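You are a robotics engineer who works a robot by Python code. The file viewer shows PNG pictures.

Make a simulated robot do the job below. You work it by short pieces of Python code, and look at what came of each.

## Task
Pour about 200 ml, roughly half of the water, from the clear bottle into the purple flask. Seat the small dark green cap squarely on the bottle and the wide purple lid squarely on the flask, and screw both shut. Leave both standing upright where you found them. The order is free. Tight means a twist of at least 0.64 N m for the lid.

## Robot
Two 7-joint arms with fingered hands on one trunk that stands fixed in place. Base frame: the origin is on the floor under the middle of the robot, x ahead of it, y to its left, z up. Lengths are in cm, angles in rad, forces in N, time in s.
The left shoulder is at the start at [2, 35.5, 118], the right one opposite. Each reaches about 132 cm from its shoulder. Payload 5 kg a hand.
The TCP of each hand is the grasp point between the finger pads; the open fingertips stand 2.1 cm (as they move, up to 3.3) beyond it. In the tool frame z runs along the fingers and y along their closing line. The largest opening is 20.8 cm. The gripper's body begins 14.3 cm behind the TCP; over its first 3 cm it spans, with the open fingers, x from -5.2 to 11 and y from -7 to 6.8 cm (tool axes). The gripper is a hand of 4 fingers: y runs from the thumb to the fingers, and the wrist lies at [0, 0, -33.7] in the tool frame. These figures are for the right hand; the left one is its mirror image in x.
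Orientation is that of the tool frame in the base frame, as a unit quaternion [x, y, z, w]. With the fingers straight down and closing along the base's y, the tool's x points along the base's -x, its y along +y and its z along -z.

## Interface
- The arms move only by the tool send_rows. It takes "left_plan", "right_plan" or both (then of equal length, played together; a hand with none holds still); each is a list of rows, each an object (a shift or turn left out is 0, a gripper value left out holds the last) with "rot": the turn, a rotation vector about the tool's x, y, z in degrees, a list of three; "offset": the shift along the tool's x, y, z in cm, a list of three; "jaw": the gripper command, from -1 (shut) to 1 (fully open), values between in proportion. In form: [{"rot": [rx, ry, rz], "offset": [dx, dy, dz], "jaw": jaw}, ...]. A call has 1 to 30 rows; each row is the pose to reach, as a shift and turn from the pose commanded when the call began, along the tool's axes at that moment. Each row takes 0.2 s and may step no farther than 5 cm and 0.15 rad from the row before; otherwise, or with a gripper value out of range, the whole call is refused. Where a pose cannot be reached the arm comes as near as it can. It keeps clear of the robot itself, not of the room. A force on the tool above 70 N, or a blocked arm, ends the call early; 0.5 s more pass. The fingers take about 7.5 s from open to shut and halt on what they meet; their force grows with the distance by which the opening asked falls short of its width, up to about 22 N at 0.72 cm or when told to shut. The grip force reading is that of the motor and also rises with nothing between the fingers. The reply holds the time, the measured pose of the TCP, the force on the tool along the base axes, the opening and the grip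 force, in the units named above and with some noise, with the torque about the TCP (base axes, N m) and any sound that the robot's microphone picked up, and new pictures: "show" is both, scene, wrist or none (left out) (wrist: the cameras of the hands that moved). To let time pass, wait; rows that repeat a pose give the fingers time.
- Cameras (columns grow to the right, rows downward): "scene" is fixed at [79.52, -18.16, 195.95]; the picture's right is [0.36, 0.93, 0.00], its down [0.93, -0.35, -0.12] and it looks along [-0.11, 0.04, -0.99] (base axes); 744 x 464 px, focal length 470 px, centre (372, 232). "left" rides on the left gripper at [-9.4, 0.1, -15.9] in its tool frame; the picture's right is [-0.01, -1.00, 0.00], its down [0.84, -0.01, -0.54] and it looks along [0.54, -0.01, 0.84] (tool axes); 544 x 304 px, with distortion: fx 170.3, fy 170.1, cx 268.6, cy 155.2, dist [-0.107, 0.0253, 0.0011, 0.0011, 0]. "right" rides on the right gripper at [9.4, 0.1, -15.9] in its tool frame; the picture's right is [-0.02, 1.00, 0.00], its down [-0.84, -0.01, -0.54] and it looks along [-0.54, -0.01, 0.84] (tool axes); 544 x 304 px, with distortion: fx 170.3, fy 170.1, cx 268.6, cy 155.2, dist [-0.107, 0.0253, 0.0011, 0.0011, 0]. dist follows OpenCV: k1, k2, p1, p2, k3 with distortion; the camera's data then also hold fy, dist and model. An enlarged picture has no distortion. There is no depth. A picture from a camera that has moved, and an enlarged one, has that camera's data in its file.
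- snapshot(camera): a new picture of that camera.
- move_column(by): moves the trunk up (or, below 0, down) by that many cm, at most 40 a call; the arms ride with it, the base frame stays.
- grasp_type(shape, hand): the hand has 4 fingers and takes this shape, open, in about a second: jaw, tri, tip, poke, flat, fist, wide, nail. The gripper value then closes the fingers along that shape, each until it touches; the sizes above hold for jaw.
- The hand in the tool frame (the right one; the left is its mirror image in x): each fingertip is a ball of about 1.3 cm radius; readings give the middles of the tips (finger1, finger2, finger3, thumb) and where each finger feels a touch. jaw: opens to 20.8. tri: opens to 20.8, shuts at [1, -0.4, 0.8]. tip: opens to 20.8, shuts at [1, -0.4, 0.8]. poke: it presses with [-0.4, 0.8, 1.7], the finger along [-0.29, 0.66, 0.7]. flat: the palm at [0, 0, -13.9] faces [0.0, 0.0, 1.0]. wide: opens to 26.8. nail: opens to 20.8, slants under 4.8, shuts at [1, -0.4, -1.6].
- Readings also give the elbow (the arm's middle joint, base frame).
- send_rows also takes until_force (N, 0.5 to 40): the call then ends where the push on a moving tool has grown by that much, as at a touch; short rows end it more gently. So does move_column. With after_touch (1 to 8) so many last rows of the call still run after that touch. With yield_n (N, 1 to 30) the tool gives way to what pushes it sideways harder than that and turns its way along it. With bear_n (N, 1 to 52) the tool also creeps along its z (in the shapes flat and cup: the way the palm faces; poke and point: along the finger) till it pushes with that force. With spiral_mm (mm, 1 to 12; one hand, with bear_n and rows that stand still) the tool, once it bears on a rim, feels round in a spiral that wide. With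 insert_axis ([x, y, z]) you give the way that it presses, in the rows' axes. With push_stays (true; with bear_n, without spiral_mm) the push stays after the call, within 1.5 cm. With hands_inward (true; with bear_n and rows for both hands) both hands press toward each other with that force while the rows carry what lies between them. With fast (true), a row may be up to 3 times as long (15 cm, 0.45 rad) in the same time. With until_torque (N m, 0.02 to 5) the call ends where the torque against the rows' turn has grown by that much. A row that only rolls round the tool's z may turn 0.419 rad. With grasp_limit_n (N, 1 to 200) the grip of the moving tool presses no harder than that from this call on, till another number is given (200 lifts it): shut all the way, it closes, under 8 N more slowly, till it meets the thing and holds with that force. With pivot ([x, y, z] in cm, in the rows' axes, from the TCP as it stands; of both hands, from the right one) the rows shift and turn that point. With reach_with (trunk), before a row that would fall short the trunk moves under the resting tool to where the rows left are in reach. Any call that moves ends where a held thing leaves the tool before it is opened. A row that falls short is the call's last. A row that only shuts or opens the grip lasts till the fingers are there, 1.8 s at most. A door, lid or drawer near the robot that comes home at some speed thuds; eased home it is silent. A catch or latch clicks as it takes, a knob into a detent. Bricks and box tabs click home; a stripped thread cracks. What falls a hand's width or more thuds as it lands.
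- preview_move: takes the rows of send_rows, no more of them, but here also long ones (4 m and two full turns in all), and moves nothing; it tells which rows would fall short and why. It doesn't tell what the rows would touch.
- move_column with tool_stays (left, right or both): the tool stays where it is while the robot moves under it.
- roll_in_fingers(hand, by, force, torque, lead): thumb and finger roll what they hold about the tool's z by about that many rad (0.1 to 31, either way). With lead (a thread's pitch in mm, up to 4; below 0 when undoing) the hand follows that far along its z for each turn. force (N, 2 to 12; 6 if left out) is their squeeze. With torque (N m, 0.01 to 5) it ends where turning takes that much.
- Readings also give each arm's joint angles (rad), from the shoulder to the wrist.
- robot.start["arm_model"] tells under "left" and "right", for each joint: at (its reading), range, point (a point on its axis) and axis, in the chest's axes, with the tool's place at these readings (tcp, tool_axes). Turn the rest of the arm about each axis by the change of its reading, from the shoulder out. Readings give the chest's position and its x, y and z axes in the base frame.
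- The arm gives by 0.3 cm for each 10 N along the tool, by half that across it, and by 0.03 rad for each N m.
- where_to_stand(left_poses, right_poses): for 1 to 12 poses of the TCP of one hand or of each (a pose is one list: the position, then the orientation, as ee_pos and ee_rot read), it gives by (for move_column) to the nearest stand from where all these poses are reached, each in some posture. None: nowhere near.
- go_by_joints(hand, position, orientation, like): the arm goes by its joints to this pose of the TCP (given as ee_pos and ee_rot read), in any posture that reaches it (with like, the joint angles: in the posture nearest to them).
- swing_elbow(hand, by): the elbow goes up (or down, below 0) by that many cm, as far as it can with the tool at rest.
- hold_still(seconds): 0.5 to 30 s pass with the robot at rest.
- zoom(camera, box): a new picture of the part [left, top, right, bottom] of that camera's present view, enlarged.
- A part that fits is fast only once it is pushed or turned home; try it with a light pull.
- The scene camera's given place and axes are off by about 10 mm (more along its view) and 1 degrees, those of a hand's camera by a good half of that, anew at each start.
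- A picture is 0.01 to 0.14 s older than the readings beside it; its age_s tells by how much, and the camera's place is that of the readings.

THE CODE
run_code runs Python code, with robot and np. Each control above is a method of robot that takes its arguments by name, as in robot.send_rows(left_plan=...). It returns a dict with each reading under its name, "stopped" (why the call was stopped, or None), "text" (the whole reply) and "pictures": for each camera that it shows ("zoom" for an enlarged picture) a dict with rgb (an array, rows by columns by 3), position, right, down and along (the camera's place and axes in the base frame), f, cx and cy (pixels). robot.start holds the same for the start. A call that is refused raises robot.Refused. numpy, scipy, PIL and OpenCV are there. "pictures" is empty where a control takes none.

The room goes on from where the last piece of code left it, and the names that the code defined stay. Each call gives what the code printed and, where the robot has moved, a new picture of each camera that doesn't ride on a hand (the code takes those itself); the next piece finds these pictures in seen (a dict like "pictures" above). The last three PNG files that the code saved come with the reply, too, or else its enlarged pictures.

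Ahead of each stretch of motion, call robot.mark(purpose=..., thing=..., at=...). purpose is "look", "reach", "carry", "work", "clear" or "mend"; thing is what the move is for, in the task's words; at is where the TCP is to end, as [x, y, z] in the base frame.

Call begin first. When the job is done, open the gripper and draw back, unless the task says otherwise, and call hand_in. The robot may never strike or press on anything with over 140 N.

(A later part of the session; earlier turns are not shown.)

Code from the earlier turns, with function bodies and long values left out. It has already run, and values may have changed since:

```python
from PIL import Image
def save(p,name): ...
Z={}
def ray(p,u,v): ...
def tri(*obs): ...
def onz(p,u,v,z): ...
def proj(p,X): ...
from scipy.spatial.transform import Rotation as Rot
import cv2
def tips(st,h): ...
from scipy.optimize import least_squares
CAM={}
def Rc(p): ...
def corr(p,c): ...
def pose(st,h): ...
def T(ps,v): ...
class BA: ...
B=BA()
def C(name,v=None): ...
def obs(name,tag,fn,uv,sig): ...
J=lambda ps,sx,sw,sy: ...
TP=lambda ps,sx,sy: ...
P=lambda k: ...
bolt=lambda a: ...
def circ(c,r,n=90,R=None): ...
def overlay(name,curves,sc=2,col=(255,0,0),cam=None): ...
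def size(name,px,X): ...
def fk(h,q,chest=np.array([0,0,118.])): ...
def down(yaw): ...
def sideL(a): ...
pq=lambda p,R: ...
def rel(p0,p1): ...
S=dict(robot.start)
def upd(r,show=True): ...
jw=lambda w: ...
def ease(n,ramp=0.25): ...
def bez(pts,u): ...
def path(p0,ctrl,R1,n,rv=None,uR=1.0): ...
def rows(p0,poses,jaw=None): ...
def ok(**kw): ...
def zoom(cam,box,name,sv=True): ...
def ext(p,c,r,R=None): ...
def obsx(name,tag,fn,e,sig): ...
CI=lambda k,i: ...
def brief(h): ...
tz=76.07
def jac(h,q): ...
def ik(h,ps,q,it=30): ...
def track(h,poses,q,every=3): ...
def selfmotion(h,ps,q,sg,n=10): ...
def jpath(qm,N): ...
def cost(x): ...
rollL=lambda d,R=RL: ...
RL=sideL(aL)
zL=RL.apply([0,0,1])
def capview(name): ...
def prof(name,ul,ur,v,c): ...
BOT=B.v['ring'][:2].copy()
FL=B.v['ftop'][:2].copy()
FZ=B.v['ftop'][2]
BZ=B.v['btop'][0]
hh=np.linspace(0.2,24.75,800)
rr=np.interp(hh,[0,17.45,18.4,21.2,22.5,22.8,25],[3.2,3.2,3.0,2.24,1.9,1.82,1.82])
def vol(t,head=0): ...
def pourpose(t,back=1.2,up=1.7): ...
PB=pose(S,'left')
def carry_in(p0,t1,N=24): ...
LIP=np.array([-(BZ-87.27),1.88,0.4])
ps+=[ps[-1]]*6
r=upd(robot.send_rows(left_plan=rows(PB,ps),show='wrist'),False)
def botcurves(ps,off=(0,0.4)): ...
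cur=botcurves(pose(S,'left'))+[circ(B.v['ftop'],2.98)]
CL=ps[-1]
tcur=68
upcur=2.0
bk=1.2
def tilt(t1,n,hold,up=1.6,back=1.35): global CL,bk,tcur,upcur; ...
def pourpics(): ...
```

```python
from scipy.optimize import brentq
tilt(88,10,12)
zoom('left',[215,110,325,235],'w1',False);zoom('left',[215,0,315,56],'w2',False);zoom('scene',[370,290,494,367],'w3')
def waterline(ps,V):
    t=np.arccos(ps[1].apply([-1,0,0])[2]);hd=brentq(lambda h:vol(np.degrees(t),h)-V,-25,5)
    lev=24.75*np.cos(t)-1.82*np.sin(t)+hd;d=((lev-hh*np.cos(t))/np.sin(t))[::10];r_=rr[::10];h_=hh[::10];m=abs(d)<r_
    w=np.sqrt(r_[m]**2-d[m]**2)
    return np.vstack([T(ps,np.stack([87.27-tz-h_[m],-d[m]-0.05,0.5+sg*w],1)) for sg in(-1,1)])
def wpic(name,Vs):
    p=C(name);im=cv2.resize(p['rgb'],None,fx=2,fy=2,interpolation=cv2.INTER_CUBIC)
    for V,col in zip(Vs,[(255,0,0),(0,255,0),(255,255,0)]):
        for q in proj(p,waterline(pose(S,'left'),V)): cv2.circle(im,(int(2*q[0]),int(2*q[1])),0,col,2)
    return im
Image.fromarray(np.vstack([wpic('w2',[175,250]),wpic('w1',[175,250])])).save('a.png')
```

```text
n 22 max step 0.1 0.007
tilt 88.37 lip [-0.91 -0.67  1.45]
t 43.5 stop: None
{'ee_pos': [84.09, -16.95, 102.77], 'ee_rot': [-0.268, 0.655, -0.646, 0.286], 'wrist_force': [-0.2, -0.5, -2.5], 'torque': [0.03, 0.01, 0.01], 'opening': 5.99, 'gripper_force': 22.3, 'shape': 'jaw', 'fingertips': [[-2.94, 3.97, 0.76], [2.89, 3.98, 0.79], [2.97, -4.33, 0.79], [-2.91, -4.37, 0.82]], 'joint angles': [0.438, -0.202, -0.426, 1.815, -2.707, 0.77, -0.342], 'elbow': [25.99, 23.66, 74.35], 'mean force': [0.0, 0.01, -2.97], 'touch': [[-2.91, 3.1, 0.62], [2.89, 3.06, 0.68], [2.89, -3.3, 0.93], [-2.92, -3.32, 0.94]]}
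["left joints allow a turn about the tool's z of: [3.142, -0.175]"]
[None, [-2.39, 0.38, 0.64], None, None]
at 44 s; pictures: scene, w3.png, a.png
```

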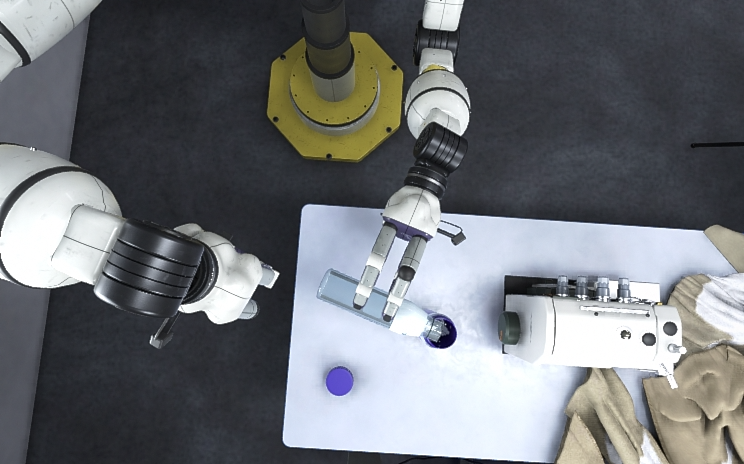

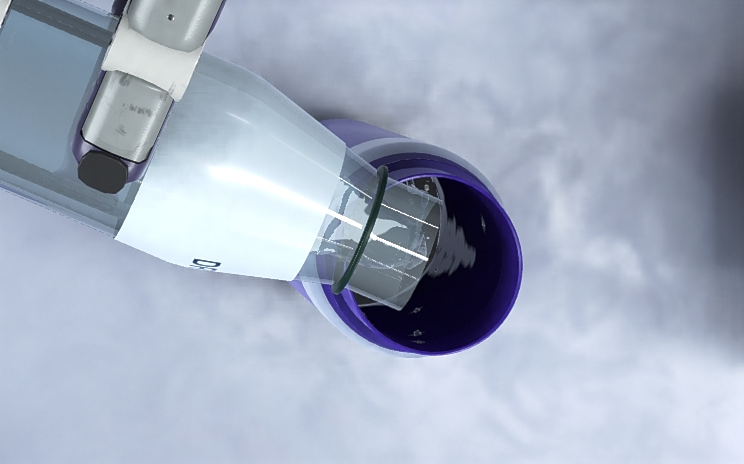

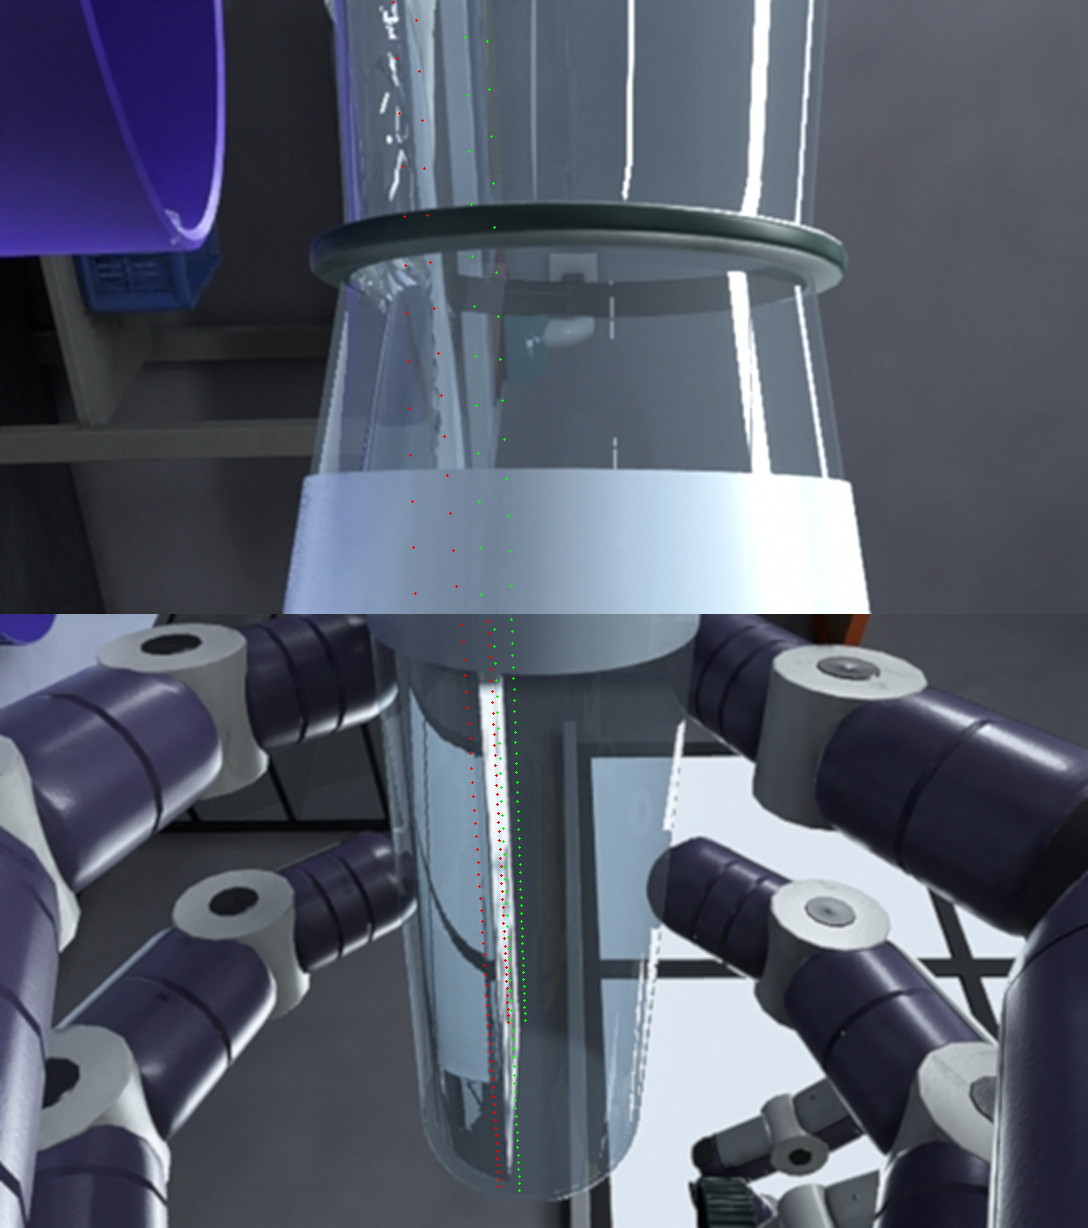

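```python
zoom('left',[215,110,325,235],'w1',False);zoom('left',[215,0,315,56],'w2',False);zoom('scene',[370,290,494,367],'w3',False)
Image.fromarray(np.vstack([wpic('w2',[175,250]),wpic('w1',[175,250])])).save('a.png')
Image.fromarray(overlay('w3',[circ([*FL,tz+h_],3.6) for h_ in(3,5,7)],3)[450:1150,900:1650]).save('b.png')
```

```text
at 47 s; pictures: a.png, b.png
```

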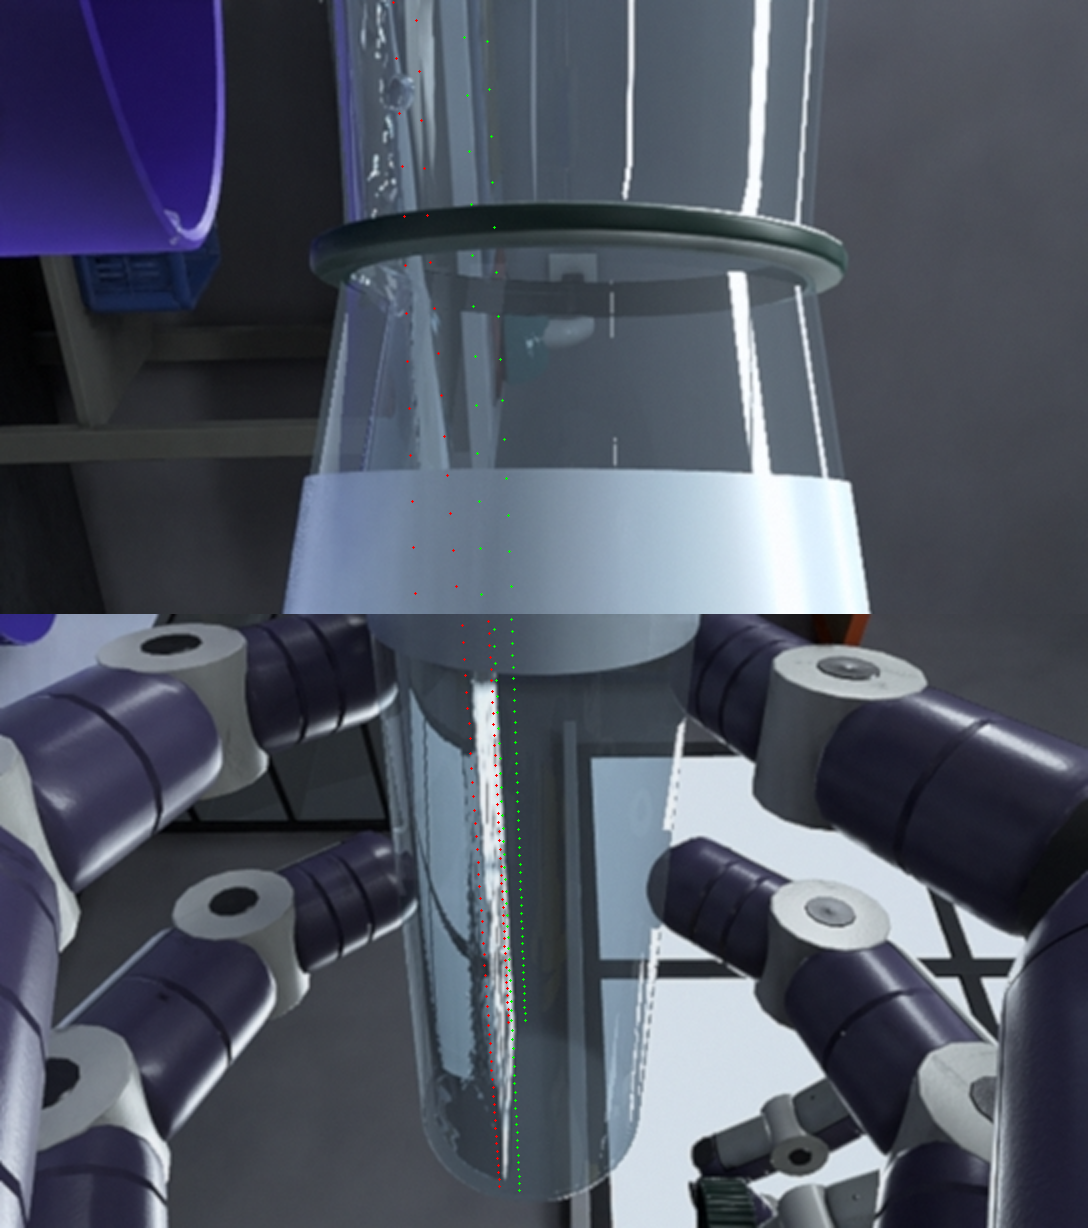

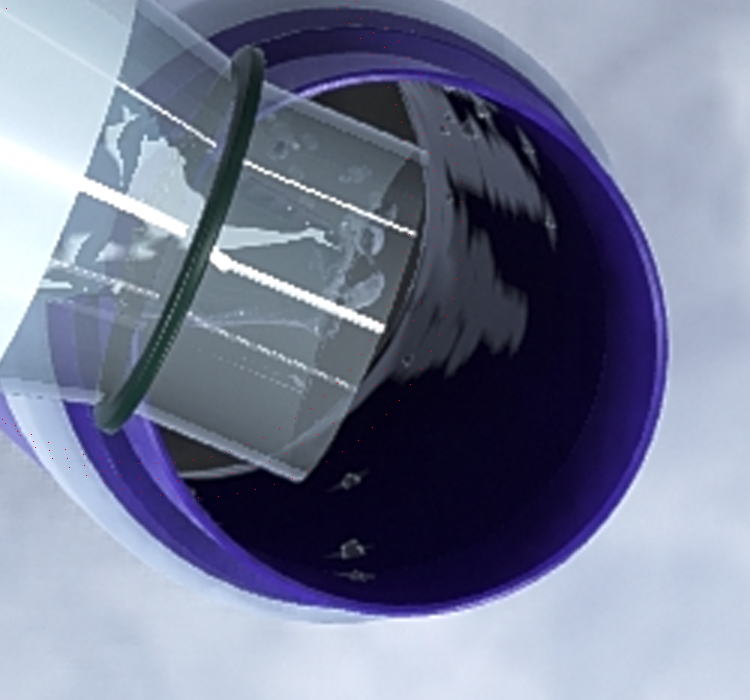

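```python
e1=pourpose(68,up=2.0)
def backpose(u):
    if u<0.22:
        k=u/0.22;return pourpose(88-20*k,1.35-0.15*k,1.6+0.4*k)
    e=1-(u-0.22)/0.78;k=np.clip((e-0.14)/0.86,0,1)**1.25
    return (PB[0]+(e1[0]-PB[0])*np.array([k,k,e])-[0,0,0.04*(1-e)],Rot.from_rotvec((PB[1]*RL.inv()).as_rotvec()*(1-k))*rollL(68*k,RL))
ps=[backpose(u) for u in ease(30,0.22)]
pl=rows(CL,ps)
robot.mark(purpose='carry',thing='clear bottle',at=[float(x) for x in PB[0]])
if ok(left_plan=pl):
    r=upd(robot.send_rows(left_plan=pl,show='wrist'),False);CL=ps[-1];brief('left');print(S['right_touch'])
    zoom('left',[215,120,325,240],'w1',False);zoom('scene',[310,260,480,365],'w3',False)
    Image.fromarray(overlay('w1',[circ([*BOT,tz+h_],3.19) for h_ in(0.2,5.7)])).save('a.png')
    Image.fromarray(overlay('w3',[circ(B.v['ring'],2.2),circ(B.v['ftop'],2.98),circ([*FL,tz+5],3.6)])).save('b.png')
    Image.fromarray(capview('c7')).save('c.png')
```

```text
n 30 max step 0.79 0.087
t 53.2 stop: None
{'ee_pos': [81.31, -19.84, 87.31], 'ee_rot': [0.262, 0.656, -0.265, 0.656], 'wrist_force': [0.3, 0.0, -0.9], 'torque': [0.04, -0.02, 0.01], 'opening': 5.99, 'gripper_force': 22.1, 'shape': 'jaw', 'fingertips': [[-2.94, 3.97, 0.76], [2.89, 3.98, 0.79], [2.97, -4.33, 0.79], [-2.91, -4.37, 0.82]], 'joint angles': [0.304, -0.108, -0.557, 1.691, -2.677, 0.463, -1.918], 'elbow': [20.05, 28.09, 70.81], 'mean force': [0.0, 0.01, -2.97], 'touch': [[-2.87, 3.17, 0.7], [2.83, 3.17, 0.69], [2.92, -3.3, 0.95], [-2.88, -3.29, 0.91]]}
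["left joints allow a turn about the tool's z of: [1.396, -0.698]"]
[None, [-2.4, 0.39, 0.62], None, None]
at 53 s; pictures: scene, a.png, b.png, c.png
```

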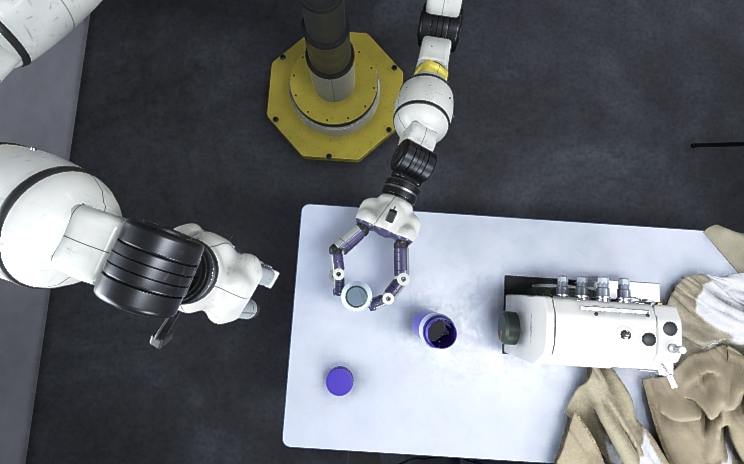

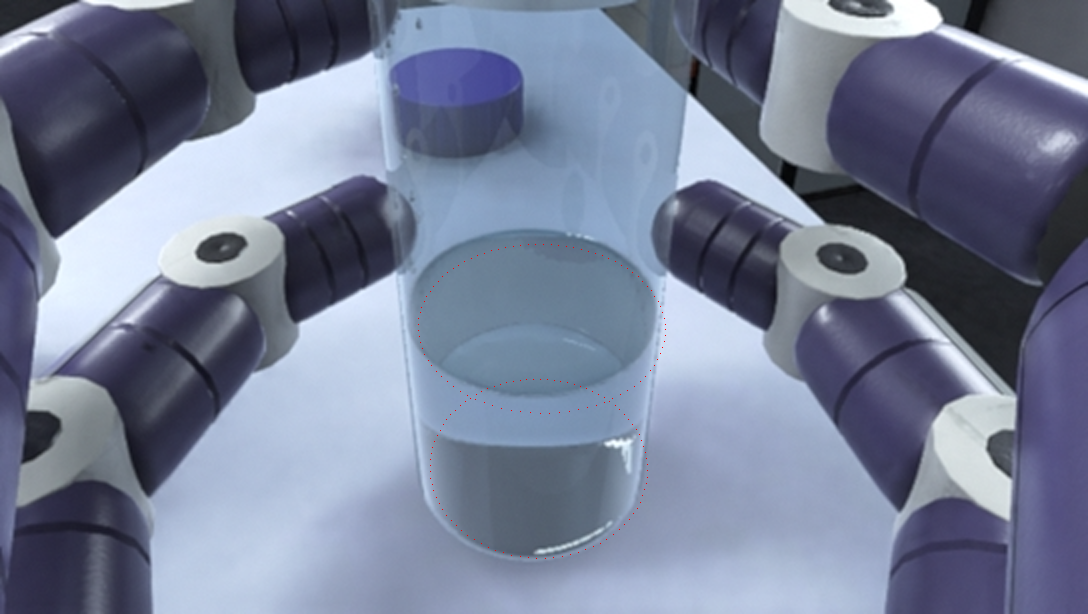

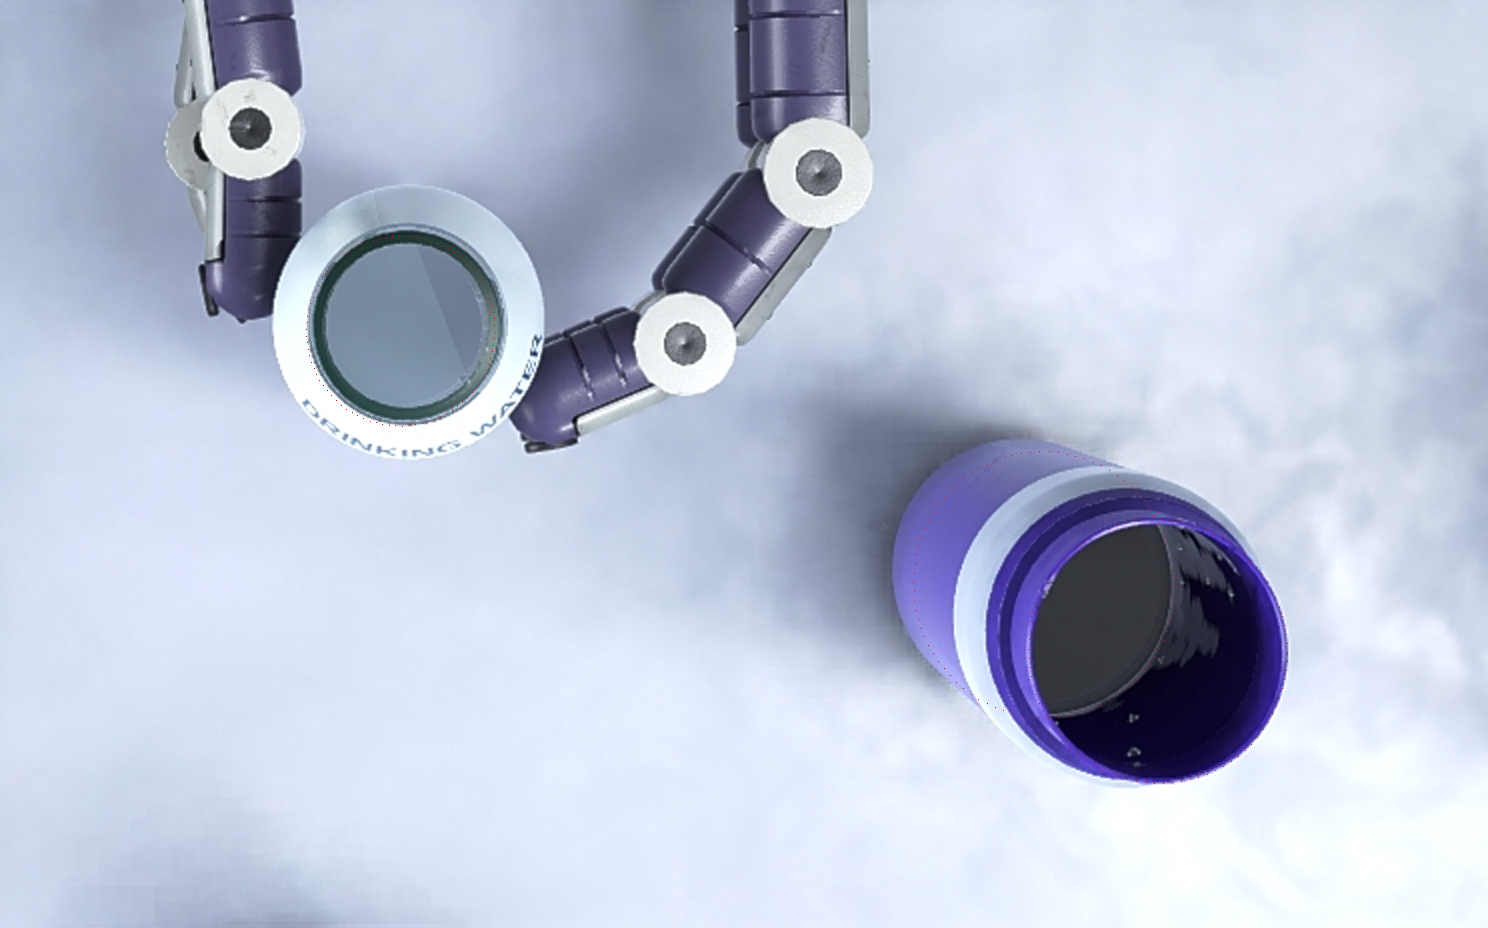

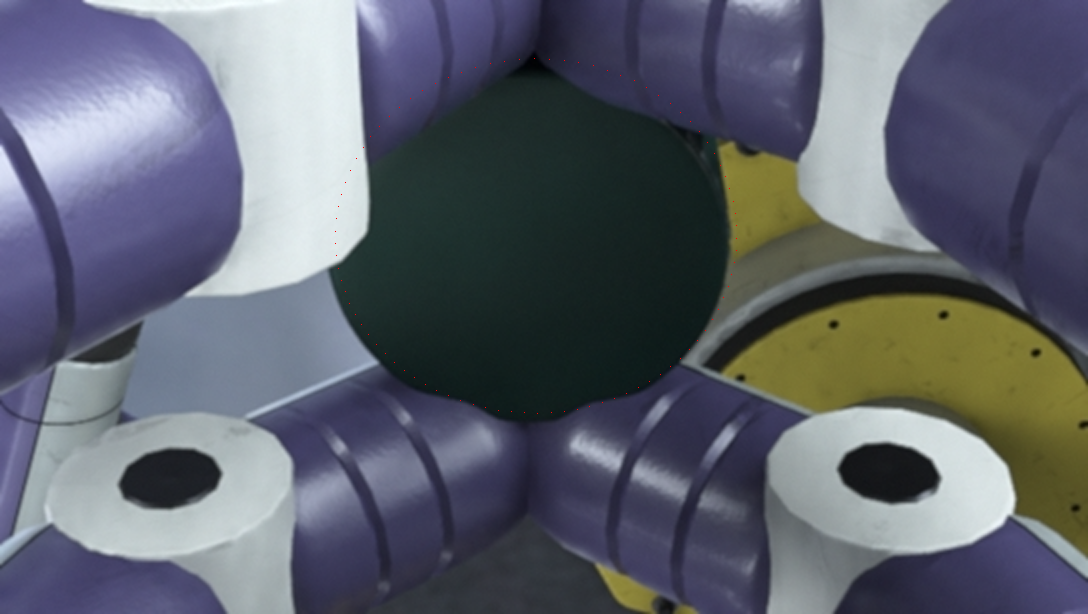

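```python
p=C('w1')
f=least_squares(lambda x:np.r_[ext(p,[x[0],x[1],x[2]],x[3])-np.array([410,231,660,397])/2,(x[:2]-BOT)@zL[:2]*50],[*BOT,82,3.2]).x
print('level',f, 'poured',np.pi*3.21**2*(88.0-f[2]))
NECK=onz(C('w3'),408/2,325/2,98.75);print(NECK)
CAPT=np.array([-0.12,-0.03,2.3])
R1=down(470);tgt=np.r_[NECK[:2],BZ+2.5]-R1.apply(CAPT)
pr0=pose(S,'right')
ps=path(pr0,[tgt+[-2,-3,7],tgt],R1,24,rv=[0,0,-np.radians(160)])
pl=rows(pr0,ps)
robot.mark(purpose='carry',thing='small dark green cap',at=[float(x) for x in tgt-[0,0,3.8]])
if ok(right_plan=pl):
    r=upd(robot.send_rows(right_plan=pl,show='wrist'),False);CR=ps[-1];brief('right');print(tgt)
    save(r['pictures']['right'],'r.png')
    zoom('right',[205,85,335,180],'c8',False)
    cur=[circ([*NECK[:2],z_],r_) for z_,r_ in[(BZ,1.92),(98.75,2.2),(93.5,3.36)]]
    Image.fromarray(overlay('c8',cur)).save('a.png')
```

```text
level [ 81.7634623  -20.24565055  82.26587256   3.17939677] poured 185.62107271144927
[ 81.57178572 -20.17422535  98.75      ]
n 24 max step 1.19 0.142
t 58.6 stop: None
{'ee_pos': [81.32, -19.83, 105.87], 'ee_rot': [0.574, 0.819, 0.0, 0.0], 'wrist_force': [0.7, 0.2, -0.6], 'torque': [-0.02, 0.01, 0.01], 'opening': 0.0, 'gripper_force': 15.3, 'shape': 'tri', 'fingertips': [[2.9, 1.06, 0.7], [-2.94, 1.03, 0.7], [-2.97, -1.07, 0.8], [3.12, -0.86, 0.83]], 'joint angles': [1.82, 0.412, -1.539, 1.253, -1.393, 1.765, -2.627], 'elbow': [48.93, -52.47, 129.68], 'touch': [None, [-2.39, 0.35, 0.7], None, None], 'mean force': [-0.11, 0.04, -0.18]}
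["right joints allow a turn about the tool's z of: [5.76, -0.349]"]
[ 81.55893408 -20.05120163 105.62453425]
at 59 s; pictures: scene, r.png, a.png
```

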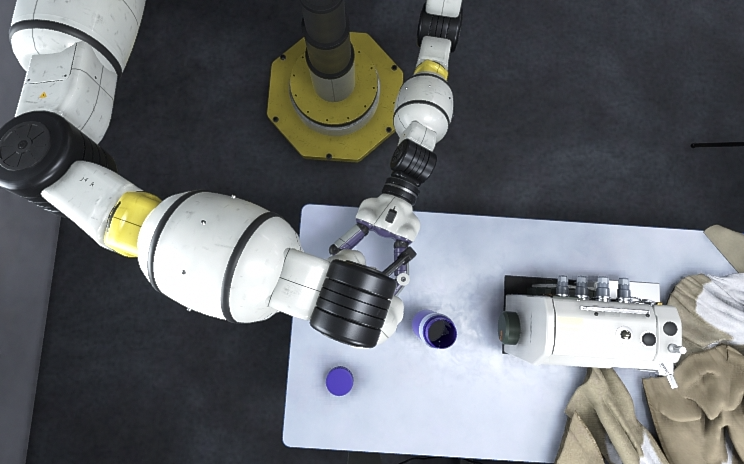

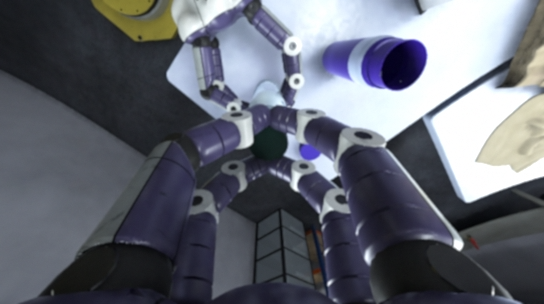

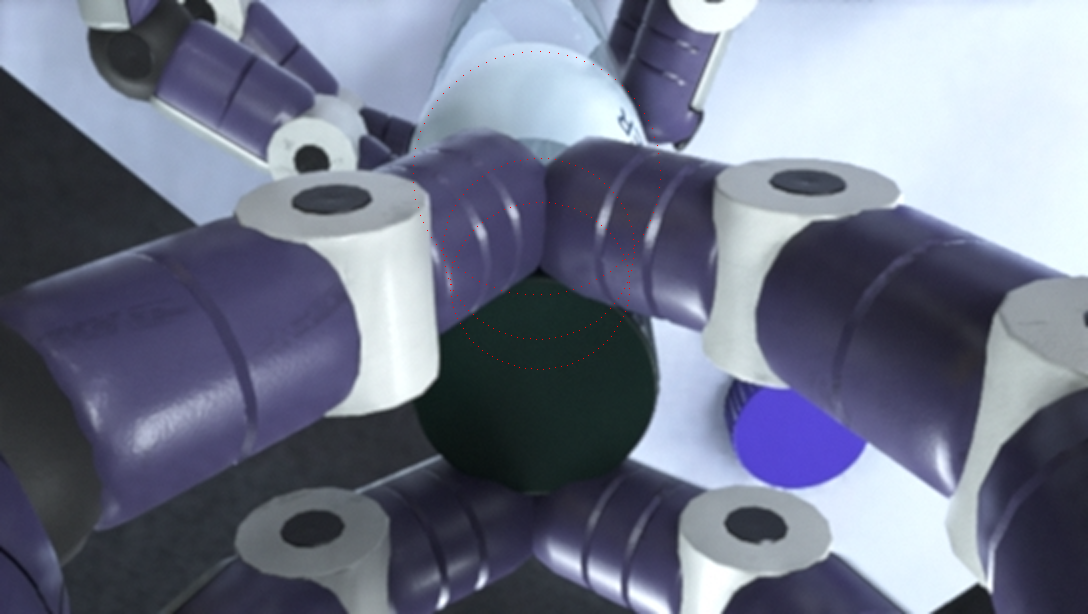

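```python
zoom('right',[350,30,440,95],'f3',False);zoom('right',[222,72,312,122],'c9',False);zoom('left',[215,0,315,56],'n1',False)
for k in('c8','f3','c9'):print(Z[k]['position'],Z[k]['along'])
print(T(pose(S,'right'),[9.4,0.1,-15.9]))
cur=[circ([*NECK[:2],z_],r_) for z_,r_ in[(97.25,2.4),(93.5,3.36),(91.3,3.36)]]+[circ(B.v['ftop'],2.98)]
Image.fromarray(np.vstack([overlay('f3',cur),overlay('c9',cur)])).save('a.png')
Image.fromarray(overlay('n1',[circ(NECK,2.2)])).save('b.png')
```

```text
[ 78.31 -11.05 121.68] [ 0.1775 -0.5084 -0.8426]
[ 78.31 -11.05 121.68] [ 0.1775 -0.5084 -0.8426]
[ 78.31 -11.05 121.68] [ 0.1775 -0.5084 -0.8426]
[ 78.20668006 -10.95998089 121.77      ]
at 59 s; pictures: a.png, b.png
```

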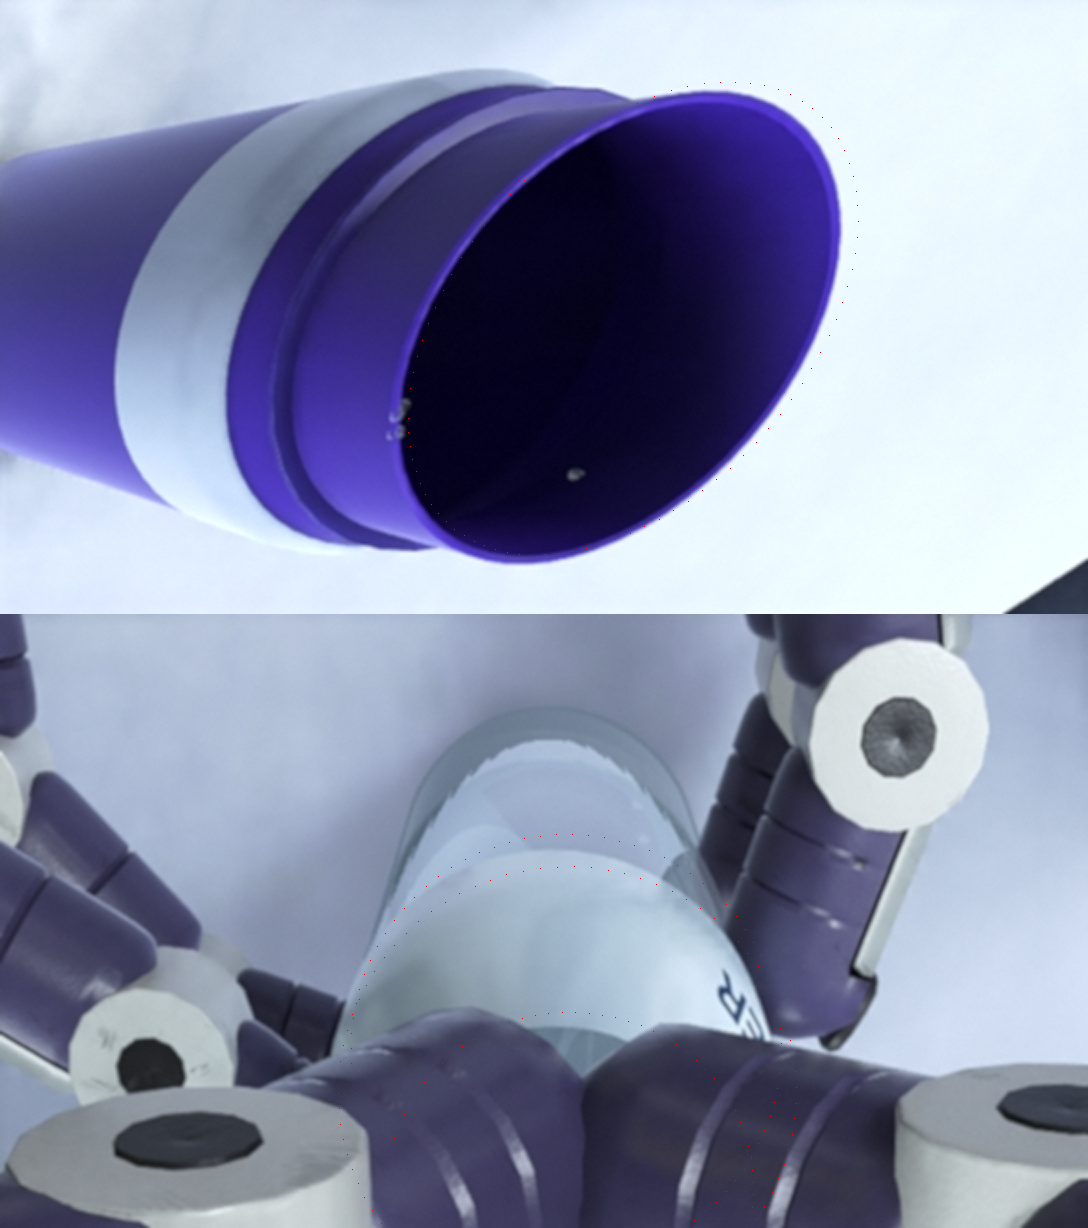

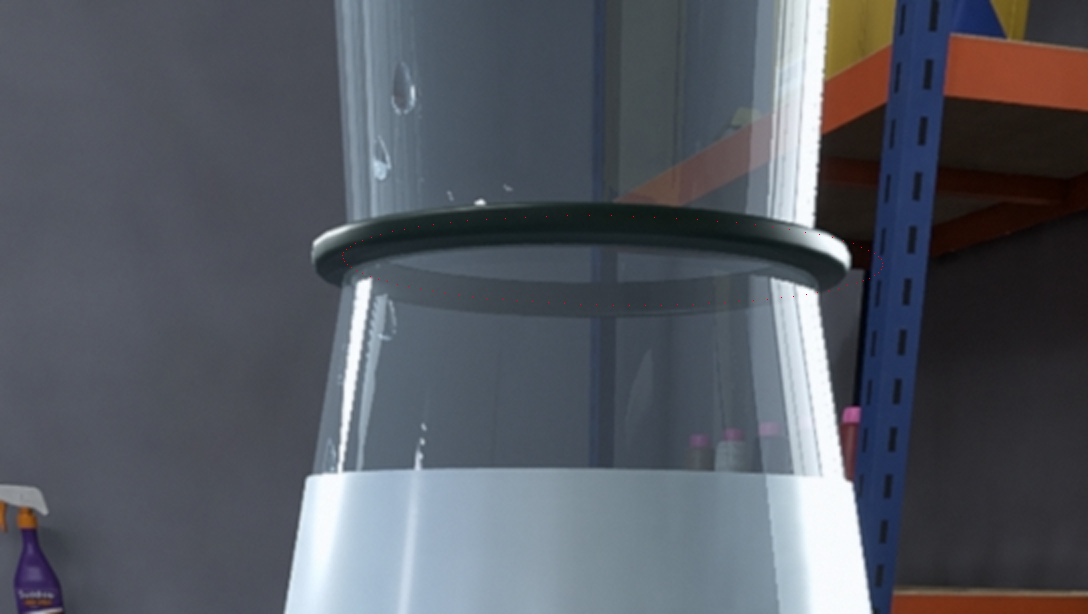

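```python
RCM={h:pose(robot.start,h)[1].inv()*Rot.from_matrix(Rc(Z[h+'f0'])) for h in('left','right')}
TCM={'right':np.array([9.4,0.1,-15.9]),'left':np.array([-9.4,0.1,-15.9])}
def campose(name):
    h=CAM[name];R=Rot.from_matrix(Rc(Z[name]))*RCM[h].inv();return (Z[name]['position']-R.apply(TCM[h]),R)
def edgeres(p,c,r,pts,R=None):
    u=proj(p,circ(c,r,360,R)).astype(np.float32).reshape(-1,1,2)
    cen=u.reshape(-1,2).mean(0);U=proj(p,circ(c,r,360,R))-cen
    a=np.arctan2(U[:,1],U[:,0]);d=np.hypot(*U.T);Q=np.array(pts,float)-cen
    return np.hypot(*Q.T)-np.interp(np.arctan2(Q[:,1],Q[:,0]),a,d,period=2*np.pi)
ps=campose('c7');p=C('c7')
pts=np.array([(331,272),(347,322),(378,364),(530,421),(680,364),(712,322),(730,250)])/2
f=least_squares(lambda x:edgeres(p,T(ps,[x[0],x[1],0.25]),x[2],pts,ps[1]),[0,0,2.2],diff_step=None);print('cap in tool',f.x,f.fun.round(1))
capxy=f.x[:2]
ps=campose('c9');p=C('c9')
f=least_squares(lambda x:np.r_[edgeres(p,[*x,97.25],2.4,np.array([(565,1026-614),(620,1035-614)])/2),edgeres(p,[*x,91.3],3.36,np.array([(557,849-614)])/2),edgeres(p,[*x,93.5],3.36,np.array([(344,1040-614),(768,1035-614)])/2)],NECK[:2]);print(f.x,f.fun.round(1))
neck_t=ps[1].inv().apply(np.r_[f.x,BZ]-ps[0]);print('neck in tool',neck_t,ps[0],ps[1].apply([0,0,1]))
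```

```text
cap in tool [-0.14916334 -0.09516917  2.1969771 ] [-0.3  0.3  0.4 -0.9  0.4  0.5 -0.4]
[ 81.49245997 -20.40215636] [ 0.9  1.3 -0.5 -2.4 -2.9]
neck in tool [-0.4459828  -0.10334884  4.9699929 ] [ 81.43558601 -19.9404867  105.79384382] [ 0.00029385 -0.00145581 -0.9999989 ]
at 59 s; pictures: none, as the robot has not moved
```

```python
d=np.r_[neck_t[:2]-capxy,0]*0.93
pl=[{'offset':[float(x) for x in d*min(1,e*3)+[0,0,3.95*e]]} for e in ease(12,0.4)]
r=upd(robot.send_rows(right_plan=pl,until_force=2.5),False);brief('right')
zoom('left',[200,0,330,72],'n2');Image.fromarray(capview('c10')).save('a.png')
```

```text
t 61.1 stop: stopped in row 10 (right hand): the force on the tool changed by as much as was asked; the commanded pose now lies on the row's line, as far along as the tool got
{'ee_pos': [81.63, -20.16, 103.02], 'ee_rot': [0.574, 0.819, 0.0, 0.0], 'wrist_force': [-0.6, 0.1, 0.8], 'torque': [0.0, 0.03, 0.02], 'opening': 0.0, 'gripper_force': 18.7, 'shape': 'tri', 'fingertips': [[2.9, 1.06, 0.7], [-2.94, 1.03, 0.7], [-2.97, -1.07, 0.8], [3.12, -0.86, 0.83]], 'joint angles': [1.789, 0.424, -1.546, 1.278, -1.412, 1.737, -2.62], 'elbow': [49.08, -53.31, 128.34], 'touch': [None, [-2.39, 0.35, 0.7], None, None], 'mean force': [-0.11, 0.04, -0.18]}
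["right joints allow a turn about the tool's z of: [5.934, -0.349]", "stopped in row 10 (right hand): the force on the tool changed by as much as was asked; the commanded pose now lies on the row's line, as far along as the tool got"]
at 61 s; pictures: scene, n2.png, a.png
```

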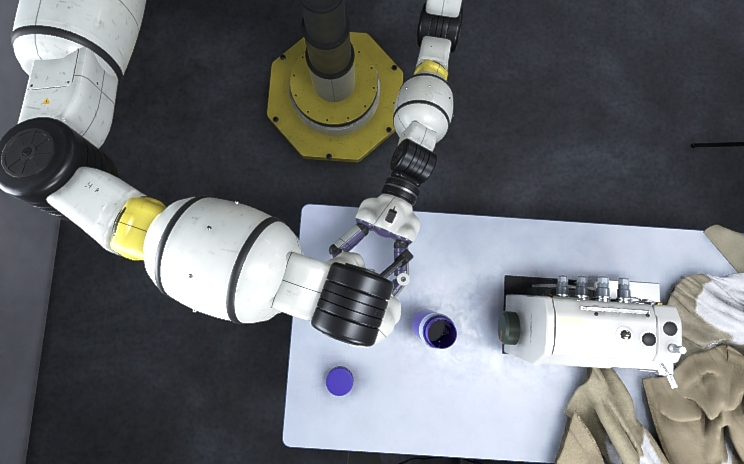

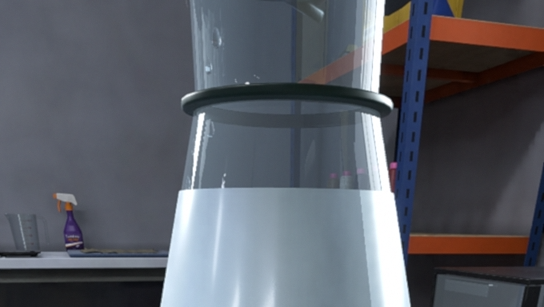

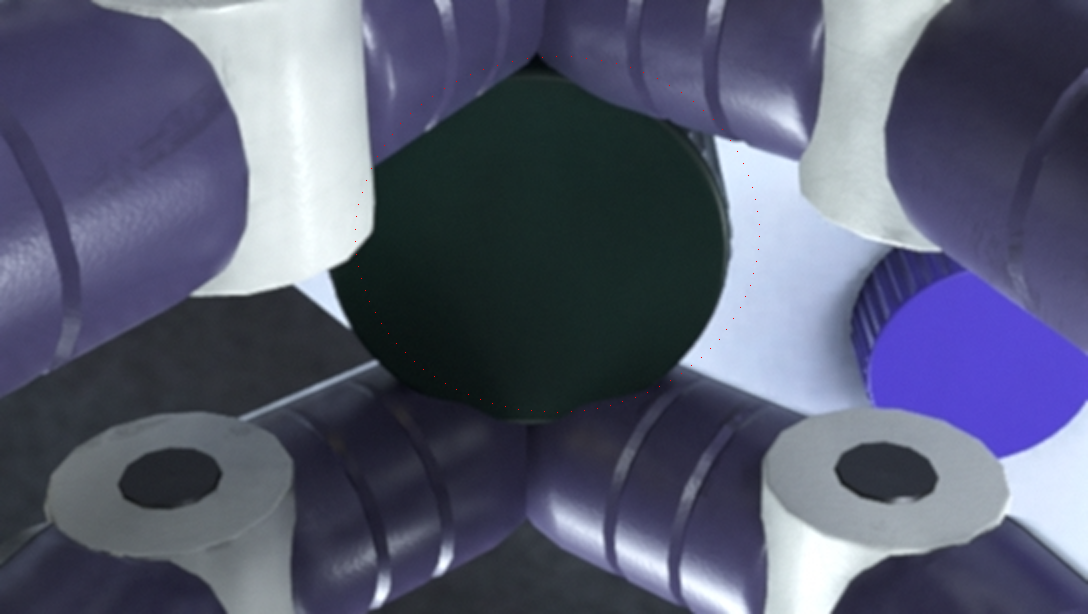

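```python
zoom('right',[222,72,312,122],'c11',False)
ps=campose('c11');cc=T(ps,[*capxy,2.3]);print(cc,ps[0],S['left_wrist_force'],S['left_torque'])
cur=[circ([*cc[:2],z_],r_) for z_,r_ in[(97.25,2.4),(93.5,3.36),(91.3,3.36),(82.27,3.19),(76.3,3.3)]]
Image.fromarray(overlay('c11',cur)).save('a.png')
zoom('left',[215,0,315,56],'n3',False)
Image.fromarray(np.vstack([overlay('n1',[])[:350],overlay('n3',[])[:350]])).save('b.png')
```

```text
[ 81.38172758 -20.37559764 100.7675026 ] [ 81.42149803 -20.19570899 103.06692975] [-0.1, -0.4, -2.7] [0.07, 0.01, 0.01]
at 61 s; pictures: a.png, b.png
```

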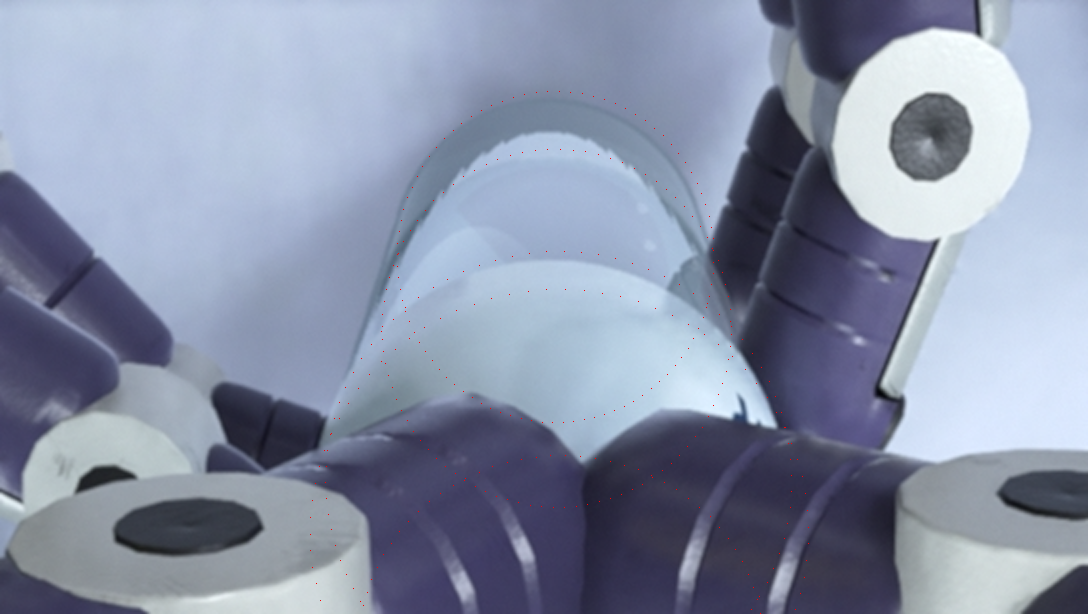

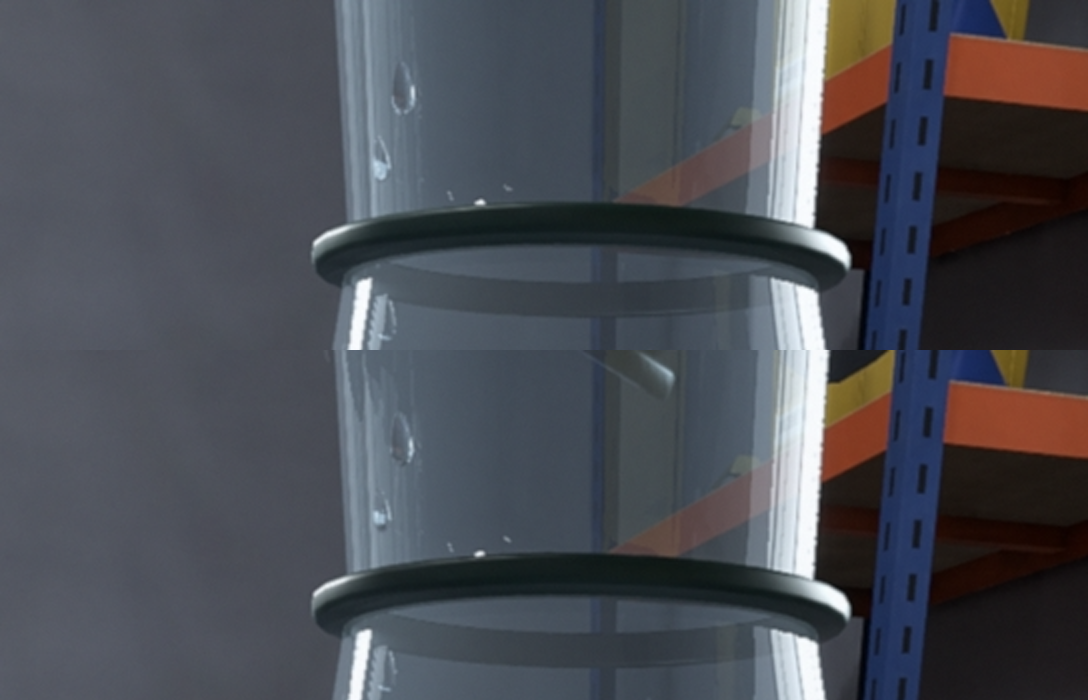

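```python
robot.mark(purpose='work',thing='small dark green cap',at=[81.55,-20.3,101.7])
pl=[{'offset':[-x,0,0]} for x in(0.05,0.1,0.14,0.14,0.14,0.14,0.14,0.14)]
r=upd(robot.send_rows(right_plan=pl,bear_n=2.5),False);brief('right');print(S['left_wrist_force'])
zoom('left',[200,0,330,72],'n2');Image.fromarray(capview('c10')).save('a.png')
```

```text
t 62.8 stop: None
{'ee_pos': [81.53, -20.23, 102.99], 'ee_rot': [0.574, 0.819, 0.0, 0.0], 'wrist_force': [0.0, 1.3, 3.1], 'torque': [-0.01, 0.06, -0.01], 'opening': 0.0, 'gripper_force': 21.8, 'shape': 'tri', 'fingertips': [[2.9, 1.06, 0.7], [-2.94, 1.03, 0.7], [-2.94, -0.96, 0.75], [3.1, -0.83, 0.79]], 'joint angles': [1.789, 0.426, -1.546, 1.278, -1.412, 1.735, -2.621], 'elbow': [48.73, -53.44, 128.36], 'touch': [None, [-2.39, 0.35, 0.7], None, None], 'mean force': [0.04, 0.78, 2.37]}
["right joints allow a turn about the tool's z of: [5.934, -0.349]"]
[1.4, -1.1, -4.6]
at 63 s; pictures: scene, n2.png, a.png
```

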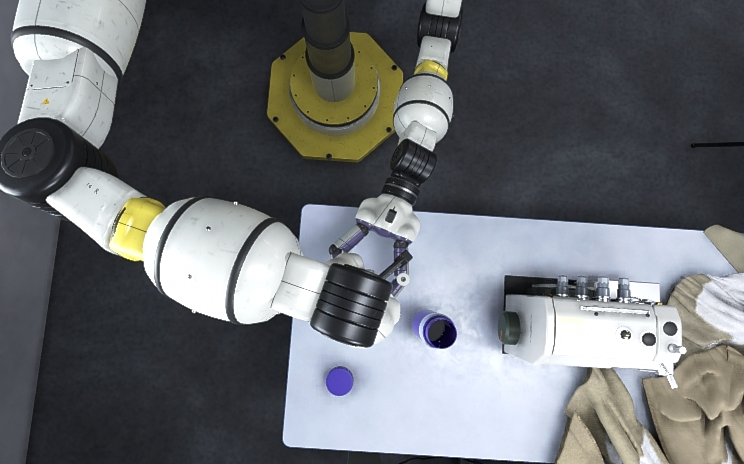

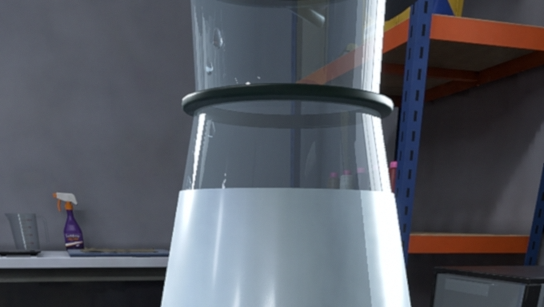

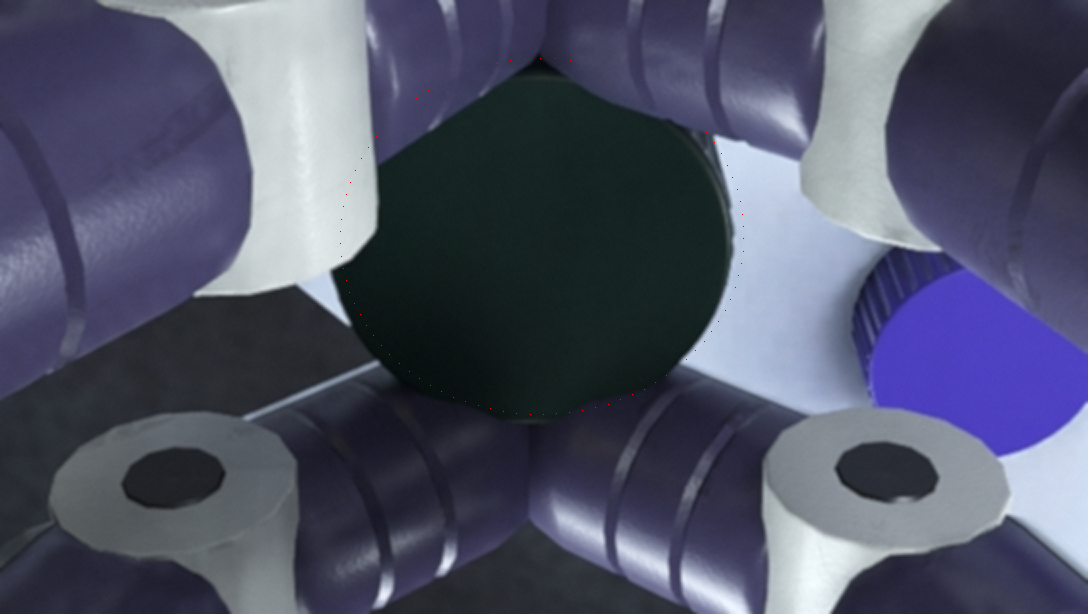

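```python
r=upd(robot.send_rows(right_plan=[{}]*3,bear_n=4,spiral_mm=5),False);brief('right');print(S['left_wrist_force'],S['left_ee_pos'])
zoom('left',[200,0,330,72],'n2');Image.fromarray(capview('c10')).save('a.png')
```

```text
t 66.8 stop: stopped in row 3 (right hand): it sank and bears again, or is held from two sides; the commanded pose is now the measured one
{'ee_pos': [81.5, -20.24, 101.59], 'ee_rot': [0.567, 0.823, 0.016, 0.014], 'wrist_force': [-0.4, 0.6, 1.7], 'torque': [-0.01, 0.12, 0.01], 'opening': 0.0, 'gripper_force': 22.0, 'shape': 'tri', 'fingertips': [[2.9, 1.06, 0.7], [-2.93, 1.02, 0.9], [-2.94, -0.96, 0.75], [3.1, -0.83, 0.79]], 'joint angles': [1.775, 0.456, -1.545, 1.342, -1.445, 1.691, -2.609], 'elbow': [48.41, -55.0, 127.72], 'touch': [None, [-2.39, 0.35, 0.7], None, None], 'mean force': [-0.45, 0.17, 1.13]}
["right joints allow a turn about the tool's z of: [5.585, -0.349]", 'the right tool went since the first touch: [-0.09, 0.03, -1.29]', 'stopped in row 3 (right hand): it sank and bears again, or is held from two sides; the commanded pose is now the measured one']
[0.1, -0.7, -2.2] [81.35, -19.86, 87.32]
at 67 s; pictures: scene, n2.png, a.png
```

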